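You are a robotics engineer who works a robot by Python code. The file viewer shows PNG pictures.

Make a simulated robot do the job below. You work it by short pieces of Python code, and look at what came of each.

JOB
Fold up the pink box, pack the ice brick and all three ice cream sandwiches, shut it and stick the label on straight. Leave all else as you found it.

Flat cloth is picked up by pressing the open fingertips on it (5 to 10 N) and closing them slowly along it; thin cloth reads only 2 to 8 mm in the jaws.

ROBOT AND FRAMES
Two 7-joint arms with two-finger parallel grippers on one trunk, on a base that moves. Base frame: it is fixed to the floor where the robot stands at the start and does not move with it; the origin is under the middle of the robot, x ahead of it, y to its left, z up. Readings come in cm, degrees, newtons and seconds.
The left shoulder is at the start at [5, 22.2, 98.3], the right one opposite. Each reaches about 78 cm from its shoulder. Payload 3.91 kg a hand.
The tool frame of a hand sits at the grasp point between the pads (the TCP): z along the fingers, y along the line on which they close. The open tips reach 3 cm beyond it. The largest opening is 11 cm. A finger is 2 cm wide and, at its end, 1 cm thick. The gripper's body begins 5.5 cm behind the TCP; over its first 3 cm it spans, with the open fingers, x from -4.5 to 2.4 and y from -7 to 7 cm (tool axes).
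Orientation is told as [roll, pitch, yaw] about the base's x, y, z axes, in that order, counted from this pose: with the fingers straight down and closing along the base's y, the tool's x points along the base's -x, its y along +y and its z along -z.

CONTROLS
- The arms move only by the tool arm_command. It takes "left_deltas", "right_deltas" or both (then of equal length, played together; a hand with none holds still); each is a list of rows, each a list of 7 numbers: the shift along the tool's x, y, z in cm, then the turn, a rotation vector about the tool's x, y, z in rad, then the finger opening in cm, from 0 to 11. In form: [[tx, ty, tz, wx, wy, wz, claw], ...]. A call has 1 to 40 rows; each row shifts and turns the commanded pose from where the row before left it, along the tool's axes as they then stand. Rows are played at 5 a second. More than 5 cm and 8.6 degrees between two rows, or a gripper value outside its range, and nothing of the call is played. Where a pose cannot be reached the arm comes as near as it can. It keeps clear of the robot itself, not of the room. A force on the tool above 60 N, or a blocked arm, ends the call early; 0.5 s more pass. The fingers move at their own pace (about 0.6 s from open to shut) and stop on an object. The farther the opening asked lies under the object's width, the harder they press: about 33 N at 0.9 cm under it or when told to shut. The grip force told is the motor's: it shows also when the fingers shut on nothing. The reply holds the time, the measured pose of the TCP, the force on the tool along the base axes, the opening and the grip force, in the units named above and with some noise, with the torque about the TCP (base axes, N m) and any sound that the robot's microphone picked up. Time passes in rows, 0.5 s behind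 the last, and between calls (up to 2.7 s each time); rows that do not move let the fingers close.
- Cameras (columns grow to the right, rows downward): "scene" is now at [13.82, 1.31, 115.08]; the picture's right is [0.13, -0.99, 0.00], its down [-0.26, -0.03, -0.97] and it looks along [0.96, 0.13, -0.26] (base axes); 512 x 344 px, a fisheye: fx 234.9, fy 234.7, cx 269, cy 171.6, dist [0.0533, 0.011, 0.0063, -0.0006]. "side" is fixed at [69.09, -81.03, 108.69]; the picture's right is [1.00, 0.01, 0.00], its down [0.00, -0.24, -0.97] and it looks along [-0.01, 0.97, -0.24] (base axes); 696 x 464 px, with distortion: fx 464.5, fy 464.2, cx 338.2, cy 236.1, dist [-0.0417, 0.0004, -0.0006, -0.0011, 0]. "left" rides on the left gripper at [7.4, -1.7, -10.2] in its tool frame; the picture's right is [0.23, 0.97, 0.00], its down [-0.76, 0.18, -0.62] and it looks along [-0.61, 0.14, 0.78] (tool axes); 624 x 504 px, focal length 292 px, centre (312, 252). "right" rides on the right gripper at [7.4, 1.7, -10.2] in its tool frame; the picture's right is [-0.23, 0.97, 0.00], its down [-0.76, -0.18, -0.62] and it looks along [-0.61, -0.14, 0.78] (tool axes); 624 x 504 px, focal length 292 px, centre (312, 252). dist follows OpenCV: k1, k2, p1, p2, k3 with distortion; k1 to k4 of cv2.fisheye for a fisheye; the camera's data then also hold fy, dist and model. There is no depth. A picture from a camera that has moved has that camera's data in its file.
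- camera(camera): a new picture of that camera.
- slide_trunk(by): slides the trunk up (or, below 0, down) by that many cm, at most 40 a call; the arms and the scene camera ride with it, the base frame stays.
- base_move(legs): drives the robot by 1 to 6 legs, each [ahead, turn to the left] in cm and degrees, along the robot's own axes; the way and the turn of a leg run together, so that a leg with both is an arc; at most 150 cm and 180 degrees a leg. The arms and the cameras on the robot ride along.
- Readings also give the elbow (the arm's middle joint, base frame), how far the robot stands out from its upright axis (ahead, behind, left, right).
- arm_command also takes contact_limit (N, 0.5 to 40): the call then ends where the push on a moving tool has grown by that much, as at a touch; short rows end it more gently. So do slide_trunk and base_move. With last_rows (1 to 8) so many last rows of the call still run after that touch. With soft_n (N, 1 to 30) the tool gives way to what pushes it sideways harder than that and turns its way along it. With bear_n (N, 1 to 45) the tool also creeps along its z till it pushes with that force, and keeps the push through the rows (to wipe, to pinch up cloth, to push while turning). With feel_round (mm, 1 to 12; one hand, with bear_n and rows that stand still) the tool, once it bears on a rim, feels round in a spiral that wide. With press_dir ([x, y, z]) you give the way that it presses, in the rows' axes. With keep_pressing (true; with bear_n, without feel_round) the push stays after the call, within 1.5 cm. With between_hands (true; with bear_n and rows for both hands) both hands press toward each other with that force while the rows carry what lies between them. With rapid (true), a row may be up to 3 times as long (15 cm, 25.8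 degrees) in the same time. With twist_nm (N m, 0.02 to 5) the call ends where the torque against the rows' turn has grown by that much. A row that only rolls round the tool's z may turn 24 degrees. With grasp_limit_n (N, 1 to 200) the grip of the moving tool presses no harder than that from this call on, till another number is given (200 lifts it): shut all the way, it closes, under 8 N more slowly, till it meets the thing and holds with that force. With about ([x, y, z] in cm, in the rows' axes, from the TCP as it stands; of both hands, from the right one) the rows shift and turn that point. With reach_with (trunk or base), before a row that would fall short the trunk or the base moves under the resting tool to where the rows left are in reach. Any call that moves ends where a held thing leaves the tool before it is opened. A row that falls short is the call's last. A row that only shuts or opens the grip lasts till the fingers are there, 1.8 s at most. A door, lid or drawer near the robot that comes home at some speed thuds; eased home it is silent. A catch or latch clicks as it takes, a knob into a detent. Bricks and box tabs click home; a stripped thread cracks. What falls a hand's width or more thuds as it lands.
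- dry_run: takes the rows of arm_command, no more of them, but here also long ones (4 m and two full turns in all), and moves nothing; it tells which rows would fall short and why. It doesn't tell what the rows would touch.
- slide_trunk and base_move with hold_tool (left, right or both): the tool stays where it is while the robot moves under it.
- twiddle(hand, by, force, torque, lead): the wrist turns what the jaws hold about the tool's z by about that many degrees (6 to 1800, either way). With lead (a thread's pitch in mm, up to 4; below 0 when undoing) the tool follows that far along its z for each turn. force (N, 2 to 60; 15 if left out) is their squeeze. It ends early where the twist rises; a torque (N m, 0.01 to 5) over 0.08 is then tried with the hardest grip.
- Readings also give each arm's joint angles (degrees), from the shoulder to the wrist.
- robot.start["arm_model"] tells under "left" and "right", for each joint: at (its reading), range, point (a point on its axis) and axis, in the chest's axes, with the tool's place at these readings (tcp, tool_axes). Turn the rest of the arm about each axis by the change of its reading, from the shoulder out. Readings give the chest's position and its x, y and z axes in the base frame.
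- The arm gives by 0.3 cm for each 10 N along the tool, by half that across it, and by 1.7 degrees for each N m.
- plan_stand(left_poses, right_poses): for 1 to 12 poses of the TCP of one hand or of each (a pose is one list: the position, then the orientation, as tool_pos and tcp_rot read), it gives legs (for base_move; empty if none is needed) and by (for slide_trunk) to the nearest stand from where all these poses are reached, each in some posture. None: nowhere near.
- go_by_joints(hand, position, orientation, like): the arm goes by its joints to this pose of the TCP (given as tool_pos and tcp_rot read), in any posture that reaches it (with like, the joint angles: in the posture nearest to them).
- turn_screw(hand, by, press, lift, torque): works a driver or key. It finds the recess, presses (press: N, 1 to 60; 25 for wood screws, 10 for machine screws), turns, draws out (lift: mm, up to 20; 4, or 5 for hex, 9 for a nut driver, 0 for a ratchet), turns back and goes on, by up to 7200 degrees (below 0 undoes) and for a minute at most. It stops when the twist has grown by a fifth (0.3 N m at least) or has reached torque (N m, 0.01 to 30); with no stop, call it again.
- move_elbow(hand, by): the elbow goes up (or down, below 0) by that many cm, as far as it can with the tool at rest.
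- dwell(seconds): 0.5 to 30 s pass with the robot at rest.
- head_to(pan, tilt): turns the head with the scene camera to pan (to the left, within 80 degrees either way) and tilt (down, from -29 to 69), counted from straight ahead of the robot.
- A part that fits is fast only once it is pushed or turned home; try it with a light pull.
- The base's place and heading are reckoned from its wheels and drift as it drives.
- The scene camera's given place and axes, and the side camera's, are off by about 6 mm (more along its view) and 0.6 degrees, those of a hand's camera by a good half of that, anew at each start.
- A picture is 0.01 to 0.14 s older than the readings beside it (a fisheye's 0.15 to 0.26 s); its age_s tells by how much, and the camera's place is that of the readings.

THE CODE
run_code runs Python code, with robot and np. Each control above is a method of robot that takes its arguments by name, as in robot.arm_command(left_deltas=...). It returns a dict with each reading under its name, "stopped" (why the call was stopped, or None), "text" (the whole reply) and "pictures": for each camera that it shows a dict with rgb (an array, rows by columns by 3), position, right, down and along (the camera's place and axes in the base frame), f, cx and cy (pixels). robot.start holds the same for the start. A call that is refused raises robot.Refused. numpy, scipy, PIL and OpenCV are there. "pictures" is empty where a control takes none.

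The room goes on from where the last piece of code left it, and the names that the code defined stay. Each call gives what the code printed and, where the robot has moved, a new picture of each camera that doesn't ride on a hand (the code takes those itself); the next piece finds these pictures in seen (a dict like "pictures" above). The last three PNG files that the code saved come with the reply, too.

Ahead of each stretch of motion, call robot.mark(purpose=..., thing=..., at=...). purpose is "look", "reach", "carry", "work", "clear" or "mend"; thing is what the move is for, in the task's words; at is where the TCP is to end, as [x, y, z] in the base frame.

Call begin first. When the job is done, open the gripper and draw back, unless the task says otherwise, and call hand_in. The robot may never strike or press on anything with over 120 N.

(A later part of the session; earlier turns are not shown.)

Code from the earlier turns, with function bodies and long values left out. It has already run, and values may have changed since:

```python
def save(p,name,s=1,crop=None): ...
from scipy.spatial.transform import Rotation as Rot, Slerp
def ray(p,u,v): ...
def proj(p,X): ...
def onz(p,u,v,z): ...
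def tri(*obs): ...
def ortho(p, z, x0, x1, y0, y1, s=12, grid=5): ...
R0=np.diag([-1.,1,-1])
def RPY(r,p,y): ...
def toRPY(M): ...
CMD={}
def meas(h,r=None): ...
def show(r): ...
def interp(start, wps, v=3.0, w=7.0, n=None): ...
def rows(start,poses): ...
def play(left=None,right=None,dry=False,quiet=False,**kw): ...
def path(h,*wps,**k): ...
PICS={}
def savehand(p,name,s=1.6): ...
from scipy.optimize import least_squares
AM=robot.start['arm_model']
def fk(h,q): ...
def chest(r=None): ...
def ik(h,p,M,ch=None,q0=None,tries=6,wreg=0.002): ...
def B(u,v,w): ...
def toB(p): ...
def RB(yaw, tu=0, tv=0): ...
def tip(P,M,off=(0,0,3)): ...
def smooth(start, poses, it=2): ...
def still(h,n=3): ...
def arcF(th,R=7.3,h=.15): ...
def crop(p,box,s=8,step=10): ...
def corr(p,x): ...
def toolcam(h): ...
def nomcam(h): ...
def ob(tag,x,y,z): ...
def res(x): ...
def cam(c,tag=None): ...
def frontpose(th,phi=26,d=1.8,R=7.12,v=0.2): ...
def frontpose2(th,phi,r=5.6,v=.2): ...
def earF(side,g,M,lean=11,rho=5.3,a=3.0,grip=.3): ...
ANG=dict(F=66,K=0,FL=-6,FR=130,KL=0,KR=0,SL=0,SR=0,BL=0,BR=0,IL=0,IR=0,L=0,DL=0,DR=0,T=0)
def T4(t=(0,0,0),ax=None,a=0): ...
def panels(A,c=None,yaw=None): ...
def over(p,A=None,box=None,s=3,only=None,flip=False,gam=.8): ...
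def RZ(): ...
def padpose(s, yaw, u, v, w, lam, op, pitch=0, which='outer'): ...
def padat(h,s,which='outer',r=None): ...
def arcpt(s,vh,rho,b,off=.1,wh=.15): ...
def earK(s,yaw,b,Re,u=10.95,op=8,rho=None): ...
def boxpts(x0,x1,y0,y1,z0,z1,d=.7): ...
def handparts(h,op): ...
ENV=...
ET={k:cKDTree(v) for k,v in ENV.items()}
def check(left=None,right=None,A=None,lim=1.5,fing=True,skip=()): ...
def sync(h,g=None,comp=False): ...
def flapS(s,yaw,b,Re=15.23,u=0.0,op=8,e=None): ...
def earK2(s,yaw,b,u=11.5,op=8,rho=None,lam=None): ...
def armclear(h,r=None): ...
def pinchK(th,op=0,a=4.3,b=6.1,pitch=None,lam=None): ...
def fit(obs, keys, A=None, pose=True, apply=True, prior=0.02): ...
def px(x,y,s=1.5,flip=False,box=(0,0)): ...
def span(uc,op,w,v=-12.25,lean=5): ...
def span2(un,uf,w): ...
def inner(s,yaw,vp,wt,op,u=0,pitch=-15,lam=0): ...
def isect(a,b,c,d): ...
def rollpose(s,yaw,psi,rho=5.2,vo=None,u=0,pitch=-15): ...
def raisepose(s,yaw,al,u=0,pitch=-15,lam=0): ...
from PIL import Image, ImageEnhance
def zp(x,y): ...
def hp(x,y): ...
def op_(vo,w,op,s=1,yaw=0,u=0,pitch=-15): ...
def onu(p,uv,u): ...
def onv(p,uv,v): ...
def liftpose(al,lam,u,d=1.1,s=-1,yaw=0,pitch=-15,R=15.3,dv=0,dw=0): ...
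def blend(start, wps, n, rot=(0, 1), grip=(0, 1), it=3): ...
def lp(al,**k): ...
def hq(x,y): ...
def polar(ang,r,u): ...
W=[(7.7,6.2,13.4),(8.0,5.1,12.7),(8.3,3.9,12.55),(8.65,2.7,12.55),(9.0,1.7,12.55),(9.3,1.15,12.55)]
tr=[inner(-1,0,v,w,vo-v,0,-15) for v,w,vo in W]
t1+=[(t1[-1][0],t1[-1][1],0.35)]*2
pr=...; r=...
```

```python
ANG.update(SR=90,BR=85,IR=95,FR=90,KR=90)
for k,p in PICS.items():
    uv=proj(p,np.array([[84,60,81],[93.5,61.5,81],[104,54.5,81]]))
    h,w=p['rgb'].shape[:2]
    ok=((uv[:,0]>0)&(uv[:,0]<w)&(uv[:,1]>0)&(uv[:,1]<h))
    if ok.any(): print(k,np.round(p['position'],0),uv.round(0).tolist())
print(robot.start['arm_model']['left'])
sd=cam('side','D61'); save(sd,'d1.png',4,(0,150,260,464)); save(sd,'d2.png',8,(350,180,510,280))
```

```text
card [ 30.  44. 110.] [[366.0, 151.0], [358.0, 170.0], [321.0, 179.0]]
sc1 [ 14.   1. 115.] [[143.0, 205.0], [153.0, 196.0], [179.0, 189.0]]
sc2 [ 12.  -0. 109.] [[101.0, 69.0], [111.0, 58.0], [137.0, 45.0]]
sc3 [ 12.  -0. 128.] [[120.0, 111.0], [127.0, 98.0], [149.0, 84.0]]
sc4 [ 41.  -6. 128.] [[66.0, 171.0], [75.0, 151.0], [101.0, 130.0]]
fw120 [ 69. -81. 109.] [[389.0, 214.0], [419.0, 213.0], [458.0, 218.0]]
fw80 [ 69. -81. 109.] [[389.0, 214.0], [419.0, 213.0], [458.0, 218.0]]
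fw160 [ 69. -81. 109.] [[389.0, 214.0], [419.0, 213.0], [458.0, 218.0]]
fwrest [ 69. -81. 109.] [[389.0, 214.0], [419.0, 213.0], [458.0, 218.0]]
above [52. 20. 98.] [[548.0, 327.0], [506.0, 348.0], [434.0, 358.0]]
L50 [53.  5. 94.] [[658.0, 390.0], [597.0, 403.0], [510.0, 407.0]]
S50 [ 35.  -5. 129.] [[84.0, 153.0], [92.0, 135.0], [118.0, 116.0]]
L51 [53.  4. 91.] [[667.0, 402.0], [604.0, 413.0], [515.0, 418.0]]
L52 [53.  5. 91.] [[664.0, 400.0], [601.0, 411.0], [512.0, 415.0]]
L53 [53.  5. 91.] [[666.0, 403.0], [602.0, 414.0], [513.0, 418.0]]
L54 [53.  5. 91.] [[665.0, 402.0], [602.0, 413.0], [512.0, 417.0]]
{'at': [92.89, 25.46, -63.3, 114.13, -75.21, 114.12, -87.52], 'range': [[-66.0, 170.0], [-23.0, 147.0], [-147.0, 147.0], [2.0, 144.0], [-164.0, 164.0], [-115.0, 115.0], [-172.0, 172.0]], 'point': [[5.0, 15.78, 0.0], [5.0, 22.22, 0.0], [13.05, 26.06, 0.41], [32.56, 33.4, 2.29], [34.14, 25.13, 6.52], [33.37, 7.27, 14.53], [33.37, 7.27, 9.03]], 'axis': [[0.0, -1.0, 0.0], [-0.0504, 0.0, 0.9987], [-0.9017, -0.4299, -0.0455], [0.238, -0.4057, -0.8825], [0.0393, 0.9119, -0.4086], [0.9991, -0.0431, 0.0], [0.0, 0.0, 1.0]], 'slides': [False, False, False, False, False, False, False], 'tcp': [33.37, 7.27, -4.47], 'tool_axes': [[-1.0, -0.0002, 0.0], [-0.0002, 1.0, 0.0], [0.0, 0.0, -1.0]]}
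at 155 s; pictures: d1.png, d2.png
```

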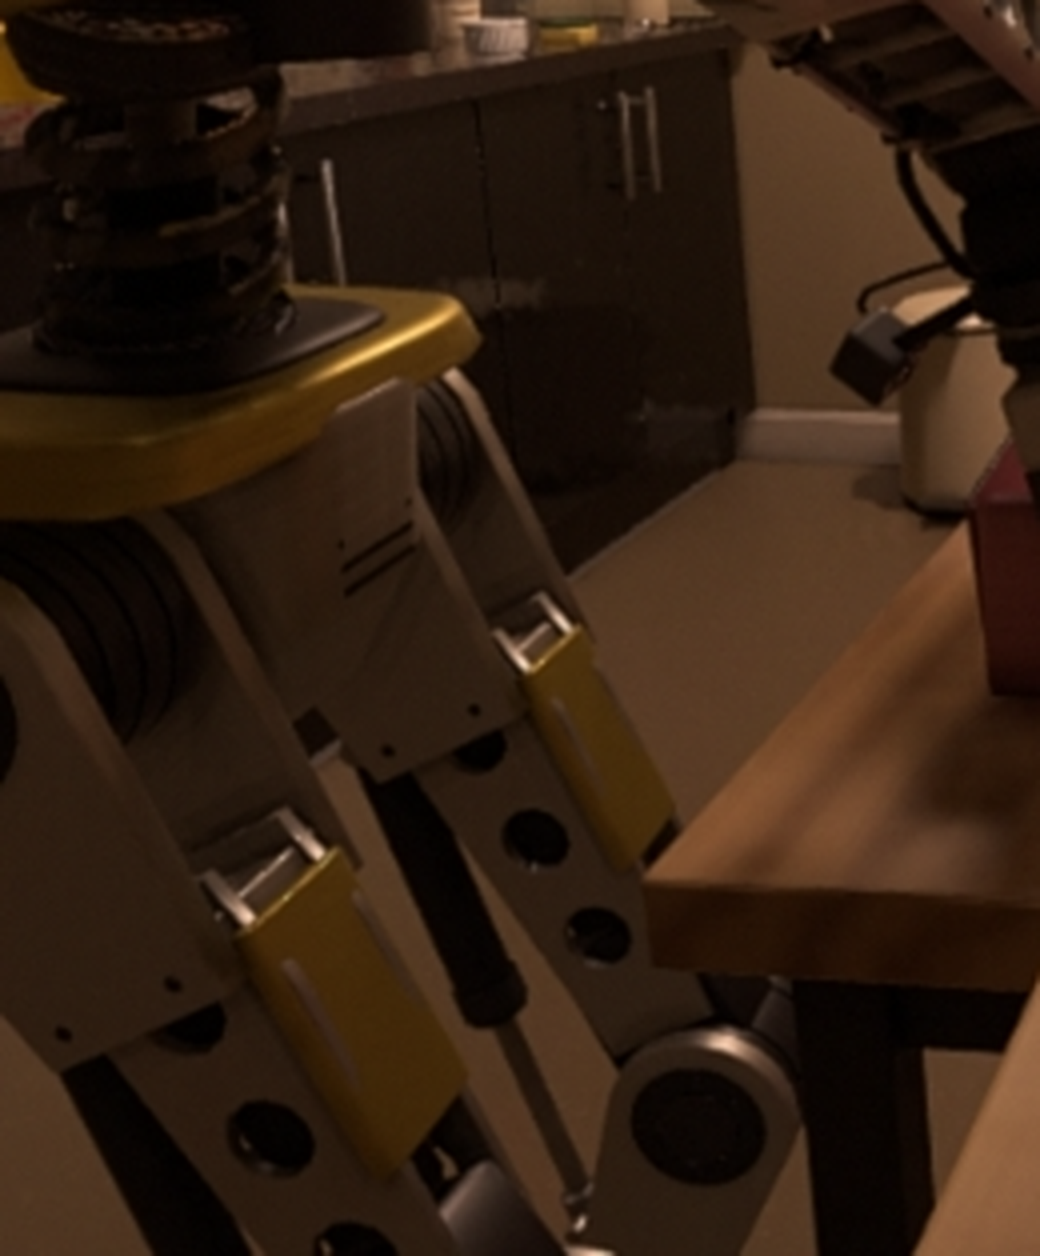

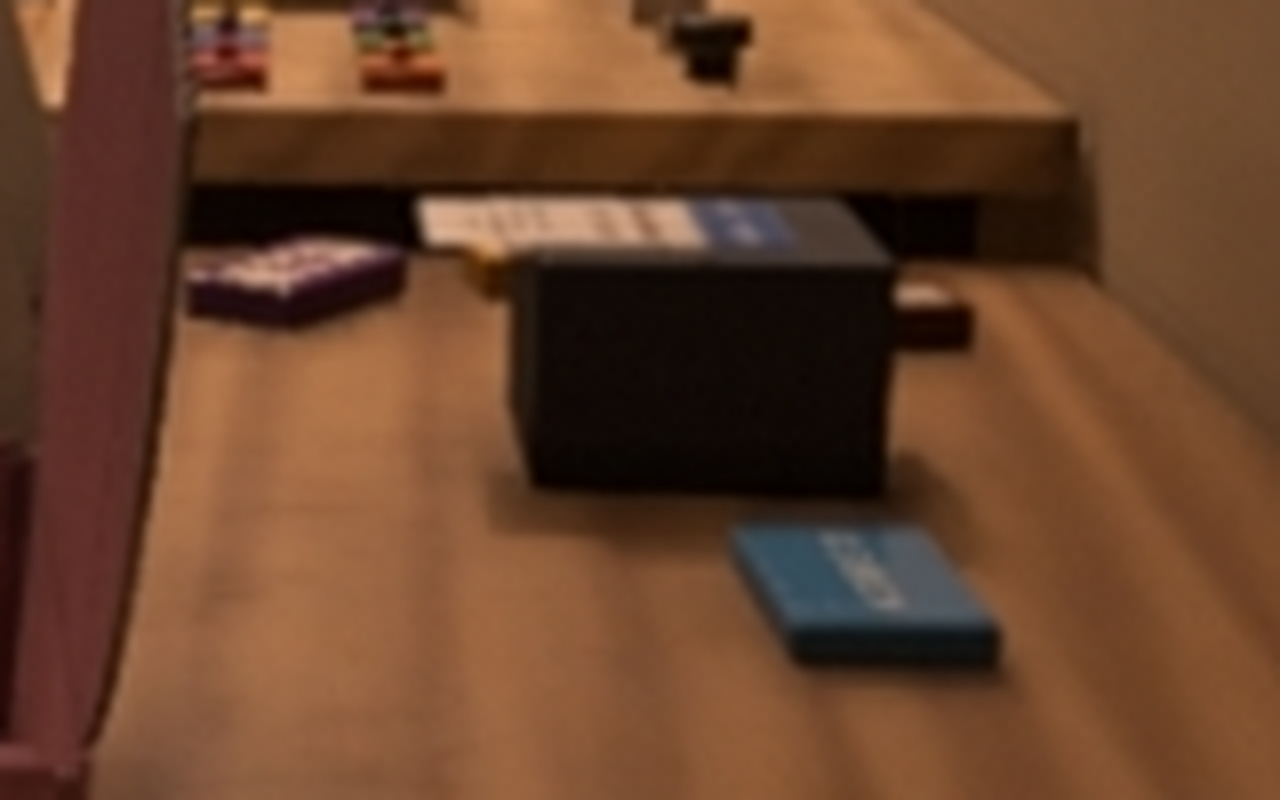

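```python
def ony(p,uv,y):
    o,d=ray(p,*uv);return o+d*(y-o[1])/d[1]
def d1(x,y): return px(x,y,4,False,(0,150))
print('right leg',[ony(sd,d1(*q),-15).round(1).tolist() for q in[(160,510),(340,852),(467,1075),(565,1250)]])
print('left leg',[ony(sd,d1(*q),9.5).round(1).tolist() for q in[(455,370),(580,628),(678,815),(800,1050),(700,1125)]])
print('pelvis',ony(sd,d1(478,340),11).round(1),ony(sd,d1(165,470),-21).round(1))
print('table',[ony(sd,d1(*q),-31).round(1).tolist() for q in[(645,885),(655,965)]],[ony(sd,d1(*q),-28).round(1).tolist() for q in[(795,985),(925,1045)]])
def d2(x,y): return px(x,y,8,False,(350,180))
print('brick',[onz(sd,*d2(*q),z).round(1).tolist() for q,z in[((797,665),80),((1000,665),80),((790,622),81.7),((1000,622),81.7),((732,528),81.7),((922,525),81.7)]])
print('purple',[onz(sd,*d2(*q),z).round(1).tolist() for q,z in[((188,317),80),((297,327),80),((405,293),80),((297,297),82),((407,252),82),((305,238),82),((188,277),82)]])
print('brown',[onz(sd,*d2(*q),z).round(1).tolist() for q,z in[((972,347),80),((895,348),80),((972,310),82)]])
save(PICS['sc4'],'a.png',8,(30,100,190,220)); save(PICS['sc3'],'b.png',10,(90,60,200,140))
a=PICS['above']['rgb'][::-1,::-1]; Image.fromarray(a[90:260,0:330]).resize((1650,850),Image.BICUBIC).save('c.png')
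```

```text
right leg [[23.1, -15.0, 85.9], [28.2, -15.0, 71.5], [32.0, -15.0, 61.3], [35.2, -15.0, 52.7]]
left leg [[22.8, 9.5, 85.0], [27.8, 9.5, 71.0], [32.0, 9.5, 60.2], [37.5, 9.5, 45.6], [31.4, 9.5, 40.6]]
pelvis [23.4 11.  86.2] [ 27.7 -21.   89.4]
table [[47.4, -31.0, 79.5], [47.4, -31.0, 76.8]] [[50.6, -28.0, 74.2], [54.8, -28.0, 72.0]]
brick [[91.9, 12.1, 80.0], [97.2, 12.1, 80.0], [91.2, 10.3, 81.7], [96.6, 10.3, 81.7], [91.7, 19.6, 81.7], [97.1, 20.0, 81.7]]
purple [[78.9, 56.7, 80.0], [82.9, 54.9, 80.0], [87.7, 61.4, 80.0], [82.4, 50.7, 82.0], [87.5, 59.5, 82.0], [83.8, 62.4, 82.0], [78.7, 54.4, 82.0]]
brown [[107.3, 51.6, 80.0], [104.4, 51.4, 80.0], [106.3, 48.6, 82.0]]
at 155 s; pictures: a.png, b.png, c.png
```

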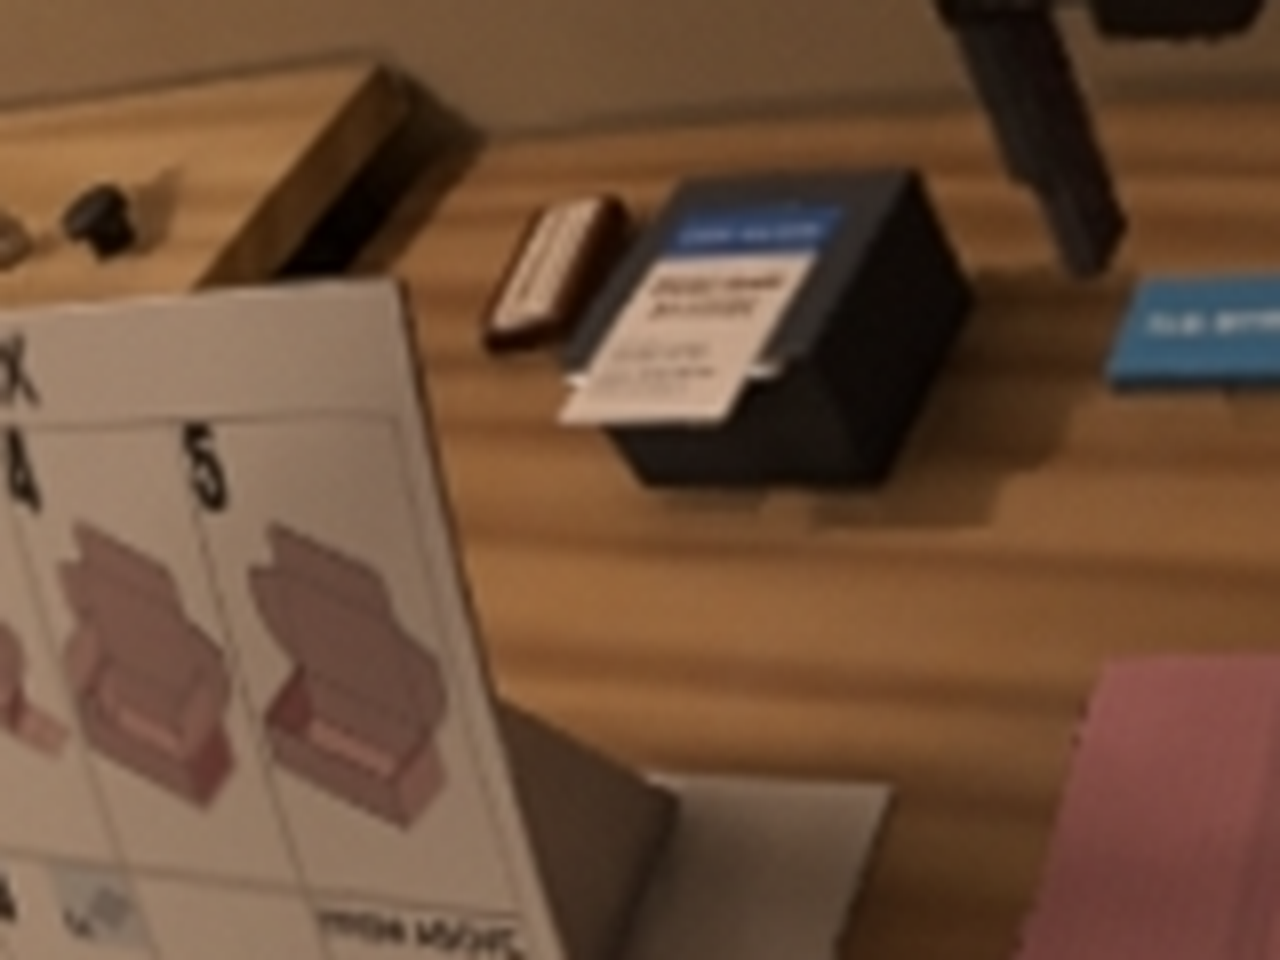

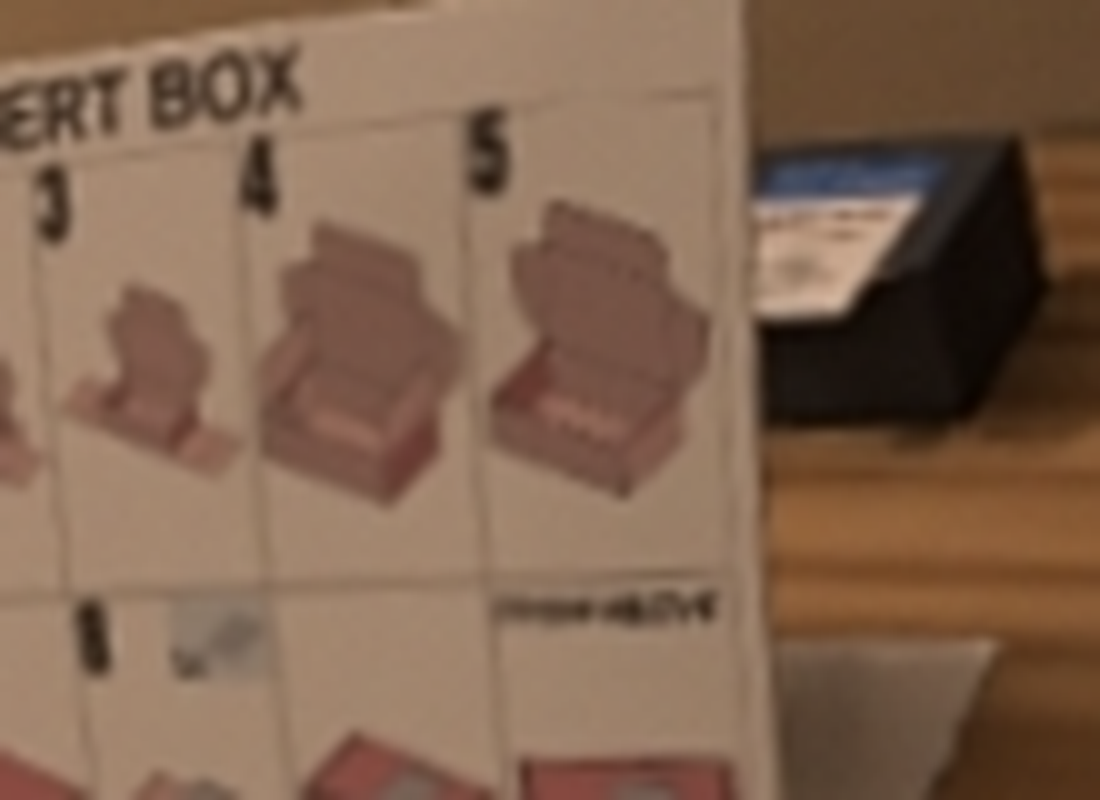

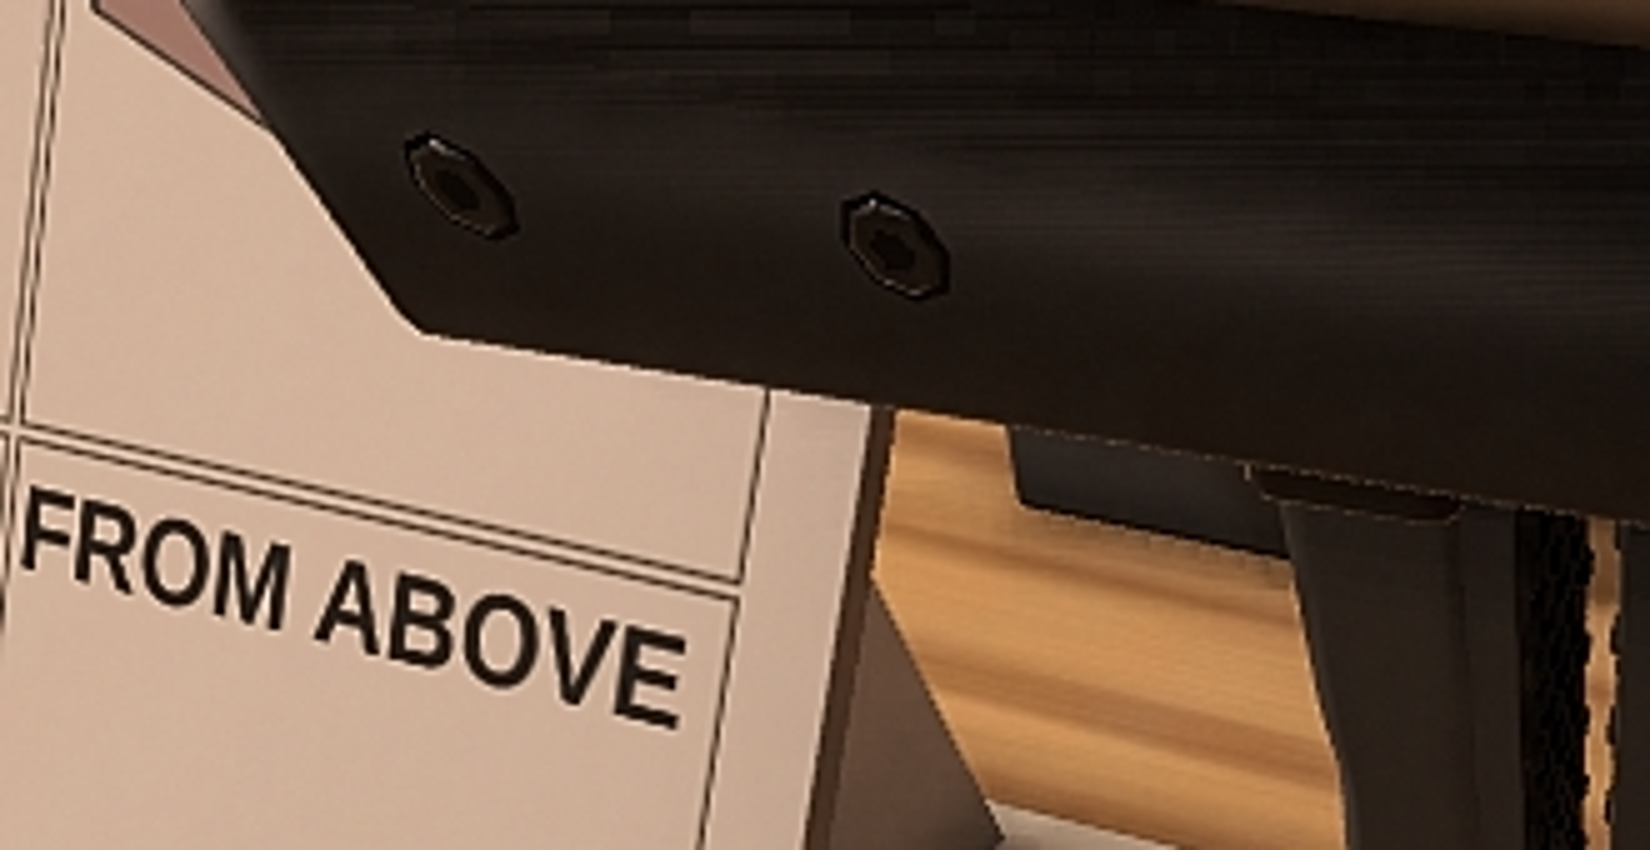

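```python
s4=PICS['sc4']
def a8(x,y): return px(x,y,8,False,(30,100))
print('brown',[onz(s4,*a8(*q),82).round(1).tolist() for q in[(548,200),(612,197),(545,325),(483,335)]])
print('label',[onz(s4,*a8(*q),87.6).round(1).tolist() for q in[(690,210),(842,208),(725,420),(558,420)]])
print('brick',[onz(s4,*a8(*q),81.7).round(1).tolist() for q in[(1143,280),(1108,378)]])
print('nb table',[onz(s4,*a8(*q),86).round(1).tolist() for q in[(385,65),(200,285)]])
for k in('L50','L51','L53'):
    a=PICS[k]['rgb'][::-1,::-1]; Image.fromarray(a[40:140,0:100]).resize((500,500),Image.BICUBIC).save(k+'.png')
Image.fromarray(np.hstack([np.array(Image.open(k+'.png')) for k in('L50','L51','L53')])).save('z1.png')
def RW(yaw,pitch=0,lean=0): return Rot.from_euler('xyz',[lean,pitch,yaw],degrees=True).as_matrix()@R0
def ikE(h,p,M,ch,dz=-2,q0=None):
    c,A=ch;pl=A.T@(np.array(p,float)-c);Ml=A.T@M;rg=np.array(AM[h]['range']);best=None
    for q7 in([-85,0,85] if q0 is None else [None]):
        qs=np.array([89,31,-110,100,-110,60,q7] if q0 is None else q0,float);qs=np.clip(qs,rg[:,0]+2.1,rg[:,1]-2.1)
        def f(q):
            a,B_,pts=fk(h,q);return np.r_[a-pl,20*Rot.from_matrix(B_@Ml.T).as_rotvec(),.03*(pts[3][2]-dz)]
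        s=least_squares(f,qs,bounds=(rg[:,0]+2,rg[:,1]-2),max_nfev=50);e=np.linalg.norm(s.fun)
        if best is None or e<best[0]-.02: best=(e,s.x,np.linalg.norm(s.fun[:6]))
        if e<.05: break
    pts=fk(h,best[1])[2]@A.T+c
    seg=np.concatenate([np.linspace(pts[1],pts[3],15),np.linspace(pts[3],pts[4],5),np.linspace(pts[4],pts[5],12)])
    return round(best[2],1),best[1].round(0),pts[3].round(0),round(float(ET['card'].query(seg)[0].min()),1)
def stand(x,y,h,z): return np.array([x,y,z],float),Rot.from_euler('z',h,degrees=True).as_matrix()
TG={'brick':((94.5,16,83.4),RW(90)),'purple':((83,58.5,83.4),RW(54)),'yellow':((93,62,83.4),RW(0,-10)),'brown':((101,54,83.2),RW(0,-20)),'boxR':((63,-12,83.6),RW(0)),'boxL':((63,1.6,83.6),RW(0)),'boxC':((62,-5,85),RW(0,-20))}
for st in[(39,19,-25,122),(41,16,-12,122),(39,24,-25,124)]:
    print(st)
    for k,(p,M) in TG.items(): print('  ',k,*ikE('left',p,M,stand(*st)))
```

```text
brown [[106.6, 56.8, 82.0], [106.1, 52.7, 82.0], [97.2, 51.9, 82.0], [96.9, 55.4, 82.0]]
label [[96.7, 40.9, 87.6], [95.7, 33.3, 87.6], [84.2, 33.7, 87.6], [84.9, 41.5, 87.6]]
brick [[97.0, 22.5, 81.7], [91.3, 22.6, 81.7]]
nb table [[115.1, 70.4, 86.0], [98.1, 71.6, 86.0]]
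(39, 19, -25, 122)
   brick 0.0 [  89.   25. -131.   69.  -74.   51.  -26.] [ 83.  36. 120.] 14.1
   purple 0.0 [  97.  102. -135.   97.  -97.   53. -103.] [ 61.  66. 120.] 3.6
   yellow 0.0 [ -16.   87.  -21.   76.  -85.   43. -170.] [ 66.  63. 119.] 6.9
   brown 0.0 [  86.   75. -130.   73.  -88.   29. -153.] [ 73.  59. 120.] 11.2
   boxR 0.1 [  62.  -21.  -97.   56. -114.   79.  -74.] [ 69.  16. 109.] 10.6
   boxL 0.0 [  88.   -7. -127.   97.  -98.   53.  -47.] [ 77.  20. 120.] 14.3
   boxC 0.0 [  80.  -21. -120.   84. -112.   77.  -41.] [ 72.  15. 116.] 13.9
(41, 16, -12, 122)
   brick 0.0 [  89.    9. -135.   61.  -65.   51.  -34.] [ 80.  34. 120.] 14.0
   purple 0.0 [  75.   84. -112.   91.  -93.   53. -106.] [ 61.  65. 120.] 3.6
   yellow 0.6 [  62.   74.  -95.   70.  -90.   48. -170.] [ 65.  62. 117.] 5.4
   brown 0.0 [  88.   56. -137.   64.  -73.   28. -163.] [ 73.  56. 120.] 11.2
   boxR 2.7 [  49.  -21.  -90.   68. -131.   84.  -78.] [ 68.  20. 104.] 7.1
   boxL 0.0 [  88.  -17. -128.   96.  -97.   53.  -52.] [ 76.  21. 120.] 14.3
   boxC 0.0 [  57.  -21. -106.   84. -137.   95.  -57.] [ 70.  20. 107.] 7.1
(39, 24, -25, 124)
   brick 0.0 [  88.   11. -143.   56.  -56.   47.  -33.] [ 81.  34. 121.] 15.5
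   purple 0.0 [ 101.   94. -145.  100. -101.   47.  -90.] [ 65.  69. 122.] 5.3
   yellow 0.0 [  79.   84. -124.   81.  -88.   36. -157.] [ 69.  67. 122.] 9.2
   brown 0.0 [  88.   67. -138.   75.  -94.   26. -137.] [ 76.  61. 122.] 13.7
   boxR 3.9 [  56.  -21.  -90.   53. -124.   73.  -78.] [ 68.  21. 109.] 7.3
   boxL 0.0 [  89.  -19. -133.   82.  -84.   47.  -56.] [ 73.  20. 122.] 16.2
   boxC 0.3 [  49.  -21.  -93.   66. -148.   94.  -65.] [ 66.  22. 106.] 7.0
at 155 s; pictures: L51.png, L53.png, z1.png
```

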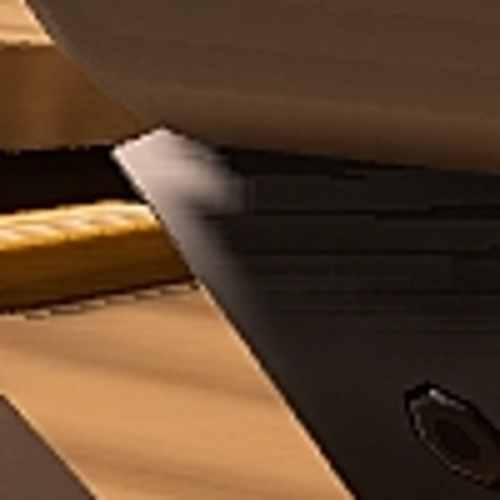

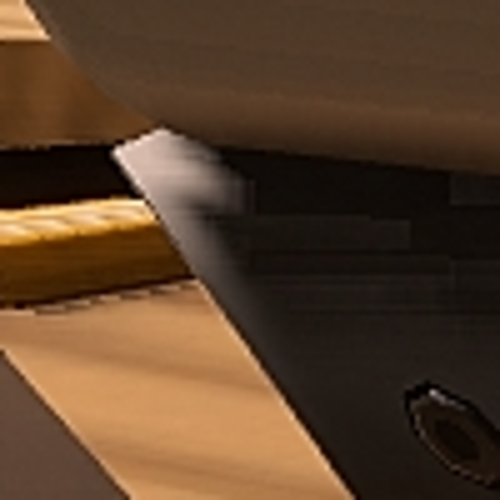

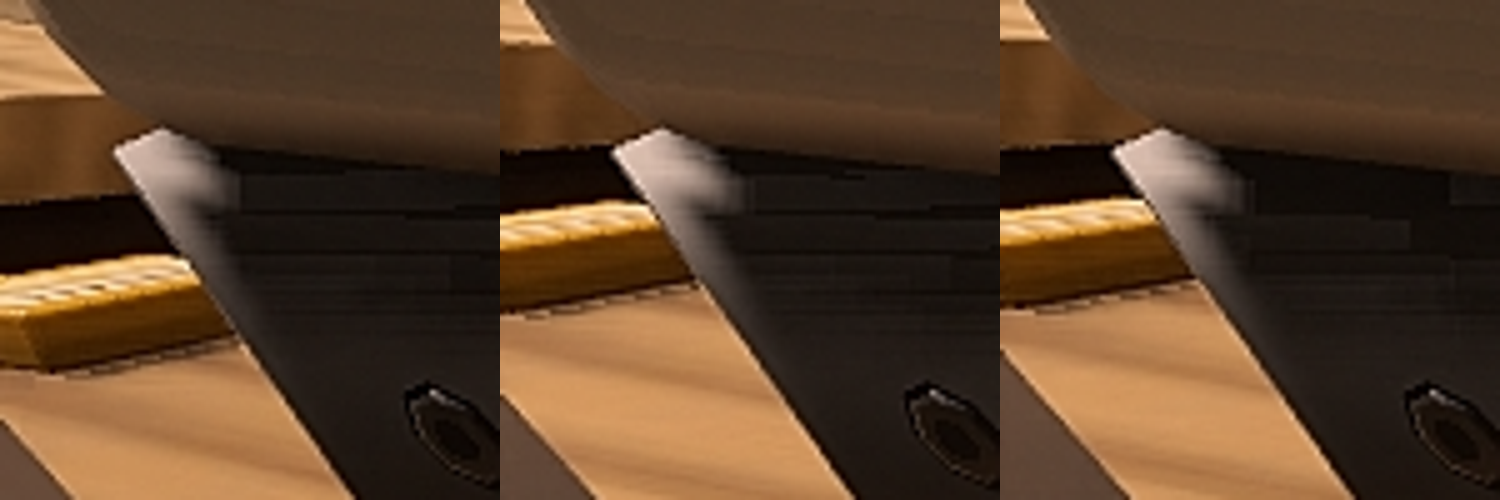

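```python
def y5(x,y): return px(x,y,5,True,(0,40))
print('yellow',[onz(PICS['L50'],*y5(*q),80).round(1).tolist() for q in[(50,373),(238,341),(0,358)]],[onz(PICS['L51'],*y5(*q),80).round(1).tolist() for q in[(20,312),(195,281)]])
print(ENV['card'][ENV['card'][:,2]>106][[0,-1]])
for st in[(37.5,19,-28,124),(37.5,24,-32,124)]:
    print(st)
    for dz in(-2,6,12):
        for pit in(0,15):
            print('  purple',dz,pit,*ikE('left',(83,58.5,83.4),RW(54,pit),stand(*st),dz))
    for k in('brick','brown','boxR','boxC'): print('  ',k,*ikE('left',*TG[k],stand(*st)))
for st in[(39,42,30,123),(39,48,25,123)]:
    print('RIGHT ARM',st)
    TR={'brick':((94.5,16,83.4),RW(-90)),'purple':((83,58.5,83.4),RW(54)),'yellow':((93,62,83.4),RW(0,-15)),'brown':((101,54,83.2),RW(0,-25)),'boxR':((63,-12,83.6),RW(0)),'boxL':((63,1.6,83.6),RW(0))}
    for k,(p,M) in TR.items(): print('  ',k,*ikE('right',p,M,stand(*st)))
```

```text
yellow [[88.9, 59.6, 80.0], [94.5, 59.1, 80.0], [89.4, 62.1, 80.0]] [[89.6, 60.3, 80.0], [95.3, 60.5, 80.0]]
[[ 71.15  37.21 106.  ]
 [ 72.5   67.5  106.6 ]]
(37.5, 19, -28, 124)
  purple -2 0 0.0 [  97.  101. -139.   92.  -93.   47. -105.] [ 63.  64. 122.] 4.5
  purple -2 15 0.0 [  98.   94. -145.   78.  -62.   52. -130.] [ 66.  63. 122.] 6.4
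  purple 6 0 0.0 [ -27.  102.  -37.   92.  -69.   27. -110.] [ 69.  60. 128.] 7.9
  purple 6 15 0.0 [ -42.   99.  -21.   78.  -38.   43. -141.] [ 70.  60. 126.] 8.9
  purple 12 0 0.0 [ -50.  113.  -28.   92.  -36.   16. -132.] [ 74.  56. 130.] 9.2
  purple 12 15 0.0 [ -59.  110.  -20.   78.  -10.   37. -159.] [ 74.  57. 127.] 10.7
   brick 0.0 [  89.   24. -140.   65.  -64.   45.  -31.] [ 82.  33. 122.] 16.1
   brown 0.0 [  88.   71. -142.   67.  -72.   22. -161.] [ 75.  56. 122.] 13.3
   boxR 0.0 [  73.  -21. -116.   55.  -93.   65.  -72.] [ 69.  13. 115.] 15.0
   boxC 0.0 [  84.  -21. -128.   83. -107.   69.  -38.] [ 70.  13. 120.] 17.6
(37.5, 24, -32, 124)
  purple -2 0 0.0 [  95.  104. -138.  100. -100.   48.  -94.] [ 64.  68. 122.] 4.9
  purple -2 15 0.0 [  96.  100. -141.   87.  -70.   51. -119.] [ 66.  67. 122.] 6.4
  purple 6 0 0.0 [-17. 102. -47. 100. -83.  25. -93.] [ 71.  64. 128.] 8.5
  purple 6 15 0.0 [ -34.  102.  -34.   87.  -34.   34. -138.] [ 73.  63. 127.] 10.3
  purple 12 0 0.0 [ -39.  110.  -34.  100.  -68.   16. -100.] [ 74.  61. 130.] 9.4
  purple 12 15 0.0 [ -53.  112.  -28.   87.   -5.   30. -159.] [ 76.  59. 129.] 11.6
   brick 0.0 [  89.   21. -142.   62.  -59.   45.  -30.] [ 83.  33. 122.] 16.1
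   brown 0.0 [  86.   77. -136.   75.  -93.   25. -141.] [ 76.  60. 122.] 13.5
   boxR 1.1 [  59.  -21.  -91.   44. -118.   75.  -79.] [ 67.  17. 110.] 11.1
   boxC 0.0 [  78.  -21. -122.   71. -109.   74.  -45.] [ 69.  16. 117.] 14.7
RIGHT ARM (39, 42, 30, 123)
   brick 0.0 [  84.   77. -124.   85.  -87.   50.  -53.] [ 76.   4. 121.] 20.6
   purple 0.0 [  89.   11. -132.   77.  -80.   49. -141.] [ 82.  36. 121.] 11.1
   yellow 0.0 [  87.   -1. -143.   53.  -74.   45.  -95.] [ 79.  41. 120.] 13.4
   brown 0.0 [  88.   11. -145.   58.  -92.   38.  -88.] [ 82.  36. 120.] 14.7
   boxR 0.0 [ -64.  105.  -64.   93.  -97.  -39. -133.] [ 74.   3. 125.] 22.1
   boxL 0.0 [  86.  145. -138.  121. -119.   47. -164.] [ 43.  -2. 123.] 23.6
RIGHT ARM (39, 48, 25, 123)
   brick 0.0 [  85.   74. -128.   77.  -80.   49.  -65.] [ 74.   9. 121.] 19.2
   purple 0.0 [  89.   15. -130.   84.  -86.   50. -141.] [ 82.  36. 121.] 11.1
   yellow 0.0 [  89.    4. -140.   63.  -83.   44.  -92.] [ 80.  42. 121.] 13.9
   brown 0.0 [  88.   15. -141.   64. -100.   38.  -88.] [ 82.  36. 120.] 14.8
   boxR 0.0 [ -64.  104.  -61.   79. -114.  -39. -117.] [ 70.   6. 124.] 21.8
   boxL 0.0 [  73.  129. -133.  111. -103.   33. -170.] [ 47.   1. 127.] 24.6
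at 155 s; pictures: none, as the robot has not moved
```

```python
qn=[88,30,-135,80,-85,45,60]
for st in[(38.5,46,25,123),(38.5,44,25,122),(39,48,22,123)]:
    print('RIGHT ARM',st)
    TR={'brick':((94.5,17,83.4),RW(-90,8)),'purple':((82.2,57.4,83.4),RW(-126)),'yellow':((93.8,61.8,83.4),RW(-184,15)),'brown':((101,54.2,83.2),RW(-185,25)),'over':((72,0,115),RW(-180,15)),'boxR':((62,-12,83.6),RW(-180,8)),'boxL':((62,1.6,83.6),RW(-180,15)),'boxC':((62,-5,85),RW(-180,25)),'boxUp':((60,-5,114),RW(-180,15))}
    for k,(p,M) in TR.items(): print('  ',k,*ikE('right',p,M,stand(*st),q0=qn if k[:3]!='box' else [88,115,-135,95,-100,45,20]),M[:,2].round(2))
def RWz(yaw,pitch=0): return RW(yaw,pitch)
pL,ML,_=CMD['left'];pR,MR,_=CMD['right']
L=[(pL+[0,.05,.8],ML,0.),(pL+[0,.1,1.1],ML,2.6),(pL+[0,.1,3],ML,2.6),(pL+[-.5,.1,6],ML,2.6),(pL+[-1,.1,9.5],ML,2.6)]
Rr=[(pR+[0,-.15,.8],MR,.45),(pR+[0,-.3,1.1],MR,2.6),(pR+[0,-.3,3],MR,2.6),(pR+[-.5,-.3,6],MR,2.6),(pR+[-1,-.3,9.5],MR,2.6)]
L2=L+blend(L[-1],[np.array([57,10,101.]),(np.array([51,20,109.]),RW(0,-15),2.6)],17)
R2=Rr+blend(Rr[-1],[np.array([58.5,-19,101.]),(np.array([56,-28,110.]),RW(-115,8),8)],17)
check(left=L2,right=R2,fing=False)
d=play(left=L2,right=R2,dry=True)
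```

```text
RIGHT ARM (38.5, 46, 25, 123)
   brick 0.0 [  86.   72. -129.   75.  -68.   46.  -73.] [ 74.   7. 121.] 20.1 [-0.    0.14 -0.99]
   purple 0.0 [  89.   14. -130.   83.  -85.   49.   39.] [ 81.  35. 121.] 10.4 [ 0.  0. -1.]
   yellow 0.0 [  88.   -2. -145.   52.  -71.   44.   84.] [ 78.  43. 120.] 13.4 [ 0.26 -0.02 -0.97]
   brown 0.0 [  87.    8. -145.   56.  -90.   39.   91.] [ 80.  38. 120.] 14.2 [ 0.42 -0.04 -0.91]
   over 0.0 [ 97. 141. -69. 119. -83. 100.   3.] [ 41.   0. 121.] 24.9 [ 0.26  0.   -0.97]
   boxR 0.0 [  92.  140. -131.   86.  -83.   43.  -33.] [ 41.   0. 121.] 24.9 [ 0.14  0.   -0.99]
   boxL 0.0 [  84.  145. -139.  117. -118.   26.    9.] [ 39.   2. 124.] 24.9 [ 0.26  0.   -0.97]
   boxC 0.1 [-54. 103. -72. 105. -73. -60.  15.] [ 69.   3. 125.] 23.1 [ 0.42  0.   -0.91]
   boxUp 6.3 [102. 145. -67. 106. -86. 113. -15.] [ 39.   1. 119.] 24.9 [ 0.26  0.   -0.97]
RIGHT ARM (38.5, 44, 25, 122)
   brick 0.0 [  85.   72. -125.   78.  -73.   48.  -67.] [ 74.   5. 120.] 20.4 [-0.    0.14 -0.99]
   purple 0.0 [  89.   11. -128.   80.  -84.   52.   38.] [ 81.  35. 120.] 10.3 [ 0.  0. -1.]
   yellow 0.0 [  87.   -6. -145.   48.  -67.   47.   81.] [ 77.  42. 119.] 12.6 [ 0.26 -0.02 -0.97]
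   brown 0.0 [  87.    5. -145.   52.  -86.   41.   88.] [ 80.  37. 119.] 13.3 [ 0.42 -0.04 -0.91]
   over 0.0 [ 97. 140. -67. 122. -81. 102.   8.] [ 42.  -2. 120.] 24.3 [ 0.26  0.   -0.97]
   boxR 0.0 [  92.  144. -129.   93.  -89.   45.  -27.] [ 39.  -1. 120.] 24.3 [ 0.14  0.   -0.99]
   boxL 0.0 [  81.  145. -139.  122. -125.   27.   17.] [ 39.  -0. 124.] 24.3 [ 0.26  0.   -0.97]
   boxC 0.0 [  67.  138. -140.  110. -162.   -3.   60.] [ 43.  -2. 129.] 24.3 [ 0.42  0.   -0.91]
   boxUp 6.6 [100. 145. -65. 111. -83. 113.  -9.] [ 39.  -1. 119.] 24.3 [ 0.26  0.   -0.97]
RIGHT ARM (39, 48, 22, 123)
   brick 0.0 [  87.   69. -131.   72.  -65.   46.  -77.] [ 73.   9. 121.] 19.6 [-0.    0.14 -0.99]
   purple 0.0 [  89.   13. -130.   84.  -87.   50.   38.] [ 81.  35. 121.] 10.4 [ 0.  0. -1.]
   yellow 0.0 [  88.   -3. -145.   55.  -73.   43.   84.] [ 78.  43. 121.] 13.5 [ 0.26 -0.02 -0.97]
   brown 0.0 [  88.    7. -145.   57.  -91.   39.   91.] [ 80.  38. 120.] 14.3 [ 0.42 -0.04 -0.91]
   over 0.0 [ 97. 137. -70. 116. -84. 100.   1.] [ 41.   2. 121.] 25.3 [ 0.26  0.   -0.97]
   boxR 0.0 [  92.  135. -132.   82.  -79.   43.  -36.] [ 42.   1. 121.] 25.3 [ 0.14  0.   -0.99]
   boxL 0.0 [  88.  145. -137.  114. -112.   31.   -0.] [ 37.   4. 122.] 25.3 [ 0.26  0.   -0.97]
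   boxC 0.0 [  67.  131. -140.  102. -162.   -9.   62.] [ 44.   1. 129.] 25.3 [ 0.42  0.   -0.91]
   boxUp 4.1 [105. 145. -67. 106. -88. 113. -18.] [ 38.   4. 118.] 25.3 [ 0.26  0.   -0.97]
near: {'left body-FL': (1.0, 0), 'left body-SL': (0.6, 0), 'left body-BL': (0.5, 0), 'left body-IL': (0.6, 0), 'right body-FR': (1.0, 0), 'right body-SR': (0.7, 0), 'right body-BR': (0.6, 0), 'right body-IR': (0.6, 0)}
left hand would fall short: row 19, 21 (row 19: joint 4 at its end (1 is at the shoulder); short by 1.5 cm and 0.0 degrees; the last pose is in reach with the trunk moved by -5.0 cm; with reach_with the robot looks for a place from which the rows are in reach)
at 155 s; pictures: scene, side
```

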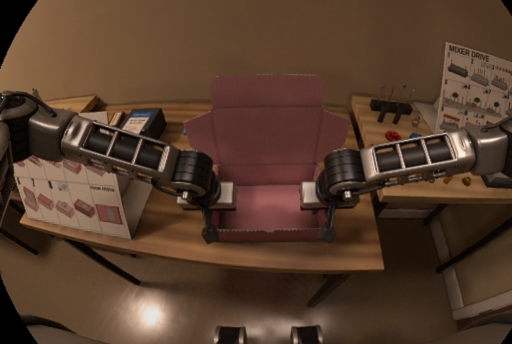

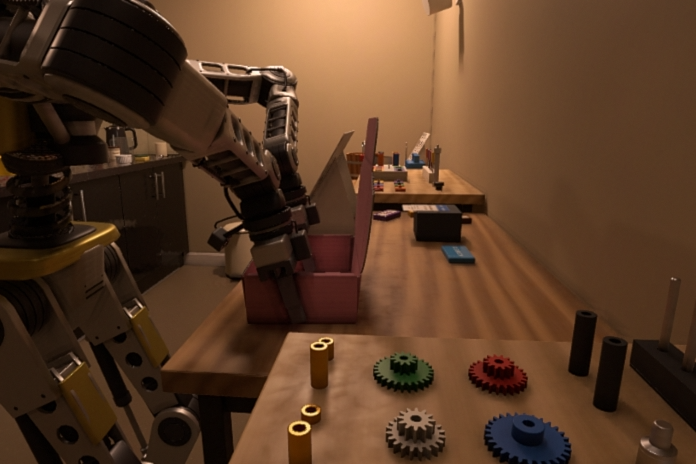

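```python
TR={'brick':((94.5,17,83.4),RW(-90,8)),'purple':((82.2,57.4,83.4),RW(-126)),'yellow':((93.8,61.8,83.4),RW(-184,15)),'brown':((101,54.2,83.2),RW(-185,25)),'over':((72,0,115),RW(-180,15)),'boxR':((62,-12,83.6),RW(-180,8)),'boxL':((62,1.6,83.6),RW(-180,15)),'boxC':((63,-5,85),RW(-180,25)),'boxUp':((62,-5,114),RW(-180,15))}
for st in[(41,55,6,122),(41,52,2,122),(41,57,0,121)]:
    print('RIGHT ARM',st)
    for k,(p,M) in TR.items(): print('  ',k,*ikE('right',p,M,stand(*st),q0=qn if k[:3] not in('box','ove') else [88,115,-120,85,-90,55,0]))
save(PICS['sc3'],'a.png',3); save(PICS['sc2'],'b.png',3); save(PICS['sc1'],'c.png',3)
```

```text
RIGHT ARM (41, 55, 6, 122)
   brick 0.0 [  89.   46. -140.   55.  -45.   50.  -95.] [ 72.  15. 120.] 16.9
   purple 0.0 [  88.    6. -128.   85.  -88.   52.   31.] [ 78.  35. 120.] 9.7
   yellow 0.0 [  89.  -12. -143.   56.  -74.   43.   78.] [ 76.  44. 120.] 12.3
   brown 0.0 [  88.   -3. -145.   54.  -87.   37.   80.] [ 77.  39. 119.] 13.1
   over 0.0 [105. 113. -77. 102. -89. 103.  -5.] [ 42.   4. 120.] 27.7
   boxR 0.0 [  94.  109. -135.   68.  -66.   45.  -45.] [ 43.   4. 120.] 27.7
   boxL 0.0 [  92.  125. -132.  106. -101.   37.  -11.] [ 35.   7. 120.] 27.7
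   boxC 0.0 [  93.  125. -130.   92.  -72.   31.  -42.] [ 35.   7. 120.] 27.7
   boxUp 0.0 [ 99. 128. -72. 100. -85. 102. -22.] [ 34.   7. 120.] 27.7
RIGHT ARM (41, 52, 2, 122)
   brick 0.0 [  89.   37. -142.   54.  -43.   49.  -91.] [ 72.  14. 120.] 17.9
   purple 0.0 [  89.   -5. -130.   75.  -80.   52.   25.] [ 76.  35. 120.] 9.1
   yellow 0.0 [  81.  -21. -137.   38.  -74.   51.   68.] [ 73.  43. 116.] 8.8
   brown 0.0 [  82.  -14. -145.   37.  -77.   40.   69.] [ 74.  39. 116.] 9.8
   over 0.0 [110. 107. -82. 107. -88. 102.   3.] [ 41.   1. 120.] 28.9
   boxR 0.0 [  95.  107. -133.   78.  -77.   45.  -33.] [ 40.   1. 120.] 28.9
   boxL 0.0 [  93.  119. -134.  112. -110.   38.    2.] [ 35.   3. 120.] 28.0
   boxC 0.0 [  93.  121. -131.   99.  -85.   29.  -27.] [ 34.   3. 120.] 28.9
   boxUp 0.0 [100. 124. -73. 107. -84. 101. -14.] [ 33.   4. 120.] 28.9
RIGHT ARM (41, 57, 0, 121)
   brick 0.0 [  88.   35. -145.   44.  -34.   55. -103.] [ 71.  19. 118.] 14.4
   purple 0.0 [  88.    3. -125.   83.  -87.   55.   25.] [ 76.  35. 119.] 8.9
   yellow 0.0 [  89.  -16. -142.   52.  -71.   44.   71.] [ 74.  44. 119.] 11.0
   brown 0.0 [  87.   -9. -145.   48.  -80.   37.   71.] [ 75.  40. 118.] 11.2
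   over 0.0 [120. 101. -90.  95. -92. 105.  -7.] [ 43.   5. 119.] 29.2
   boxR 0.0 [  99.   99. -140.   63.  -62.   48.  -47.] [ 43.   5. 119.] 29.2
   boxL 0.0 [  94.  116. -130.  102.  -97.   40.  -12.] [ 34.   7. 119.] 28.0
   boxC 0.0 [  94.  115. -129.   88.  -71.   33.  -41.] [ 35.   7. 119.] 29.2
   boxUp 0.0 [103. 116. -74.  94. -88. 104. -22.] [ 35.   7. 119.] 29.2
at 155 s; pictures: a.png, b.png, c.png
```

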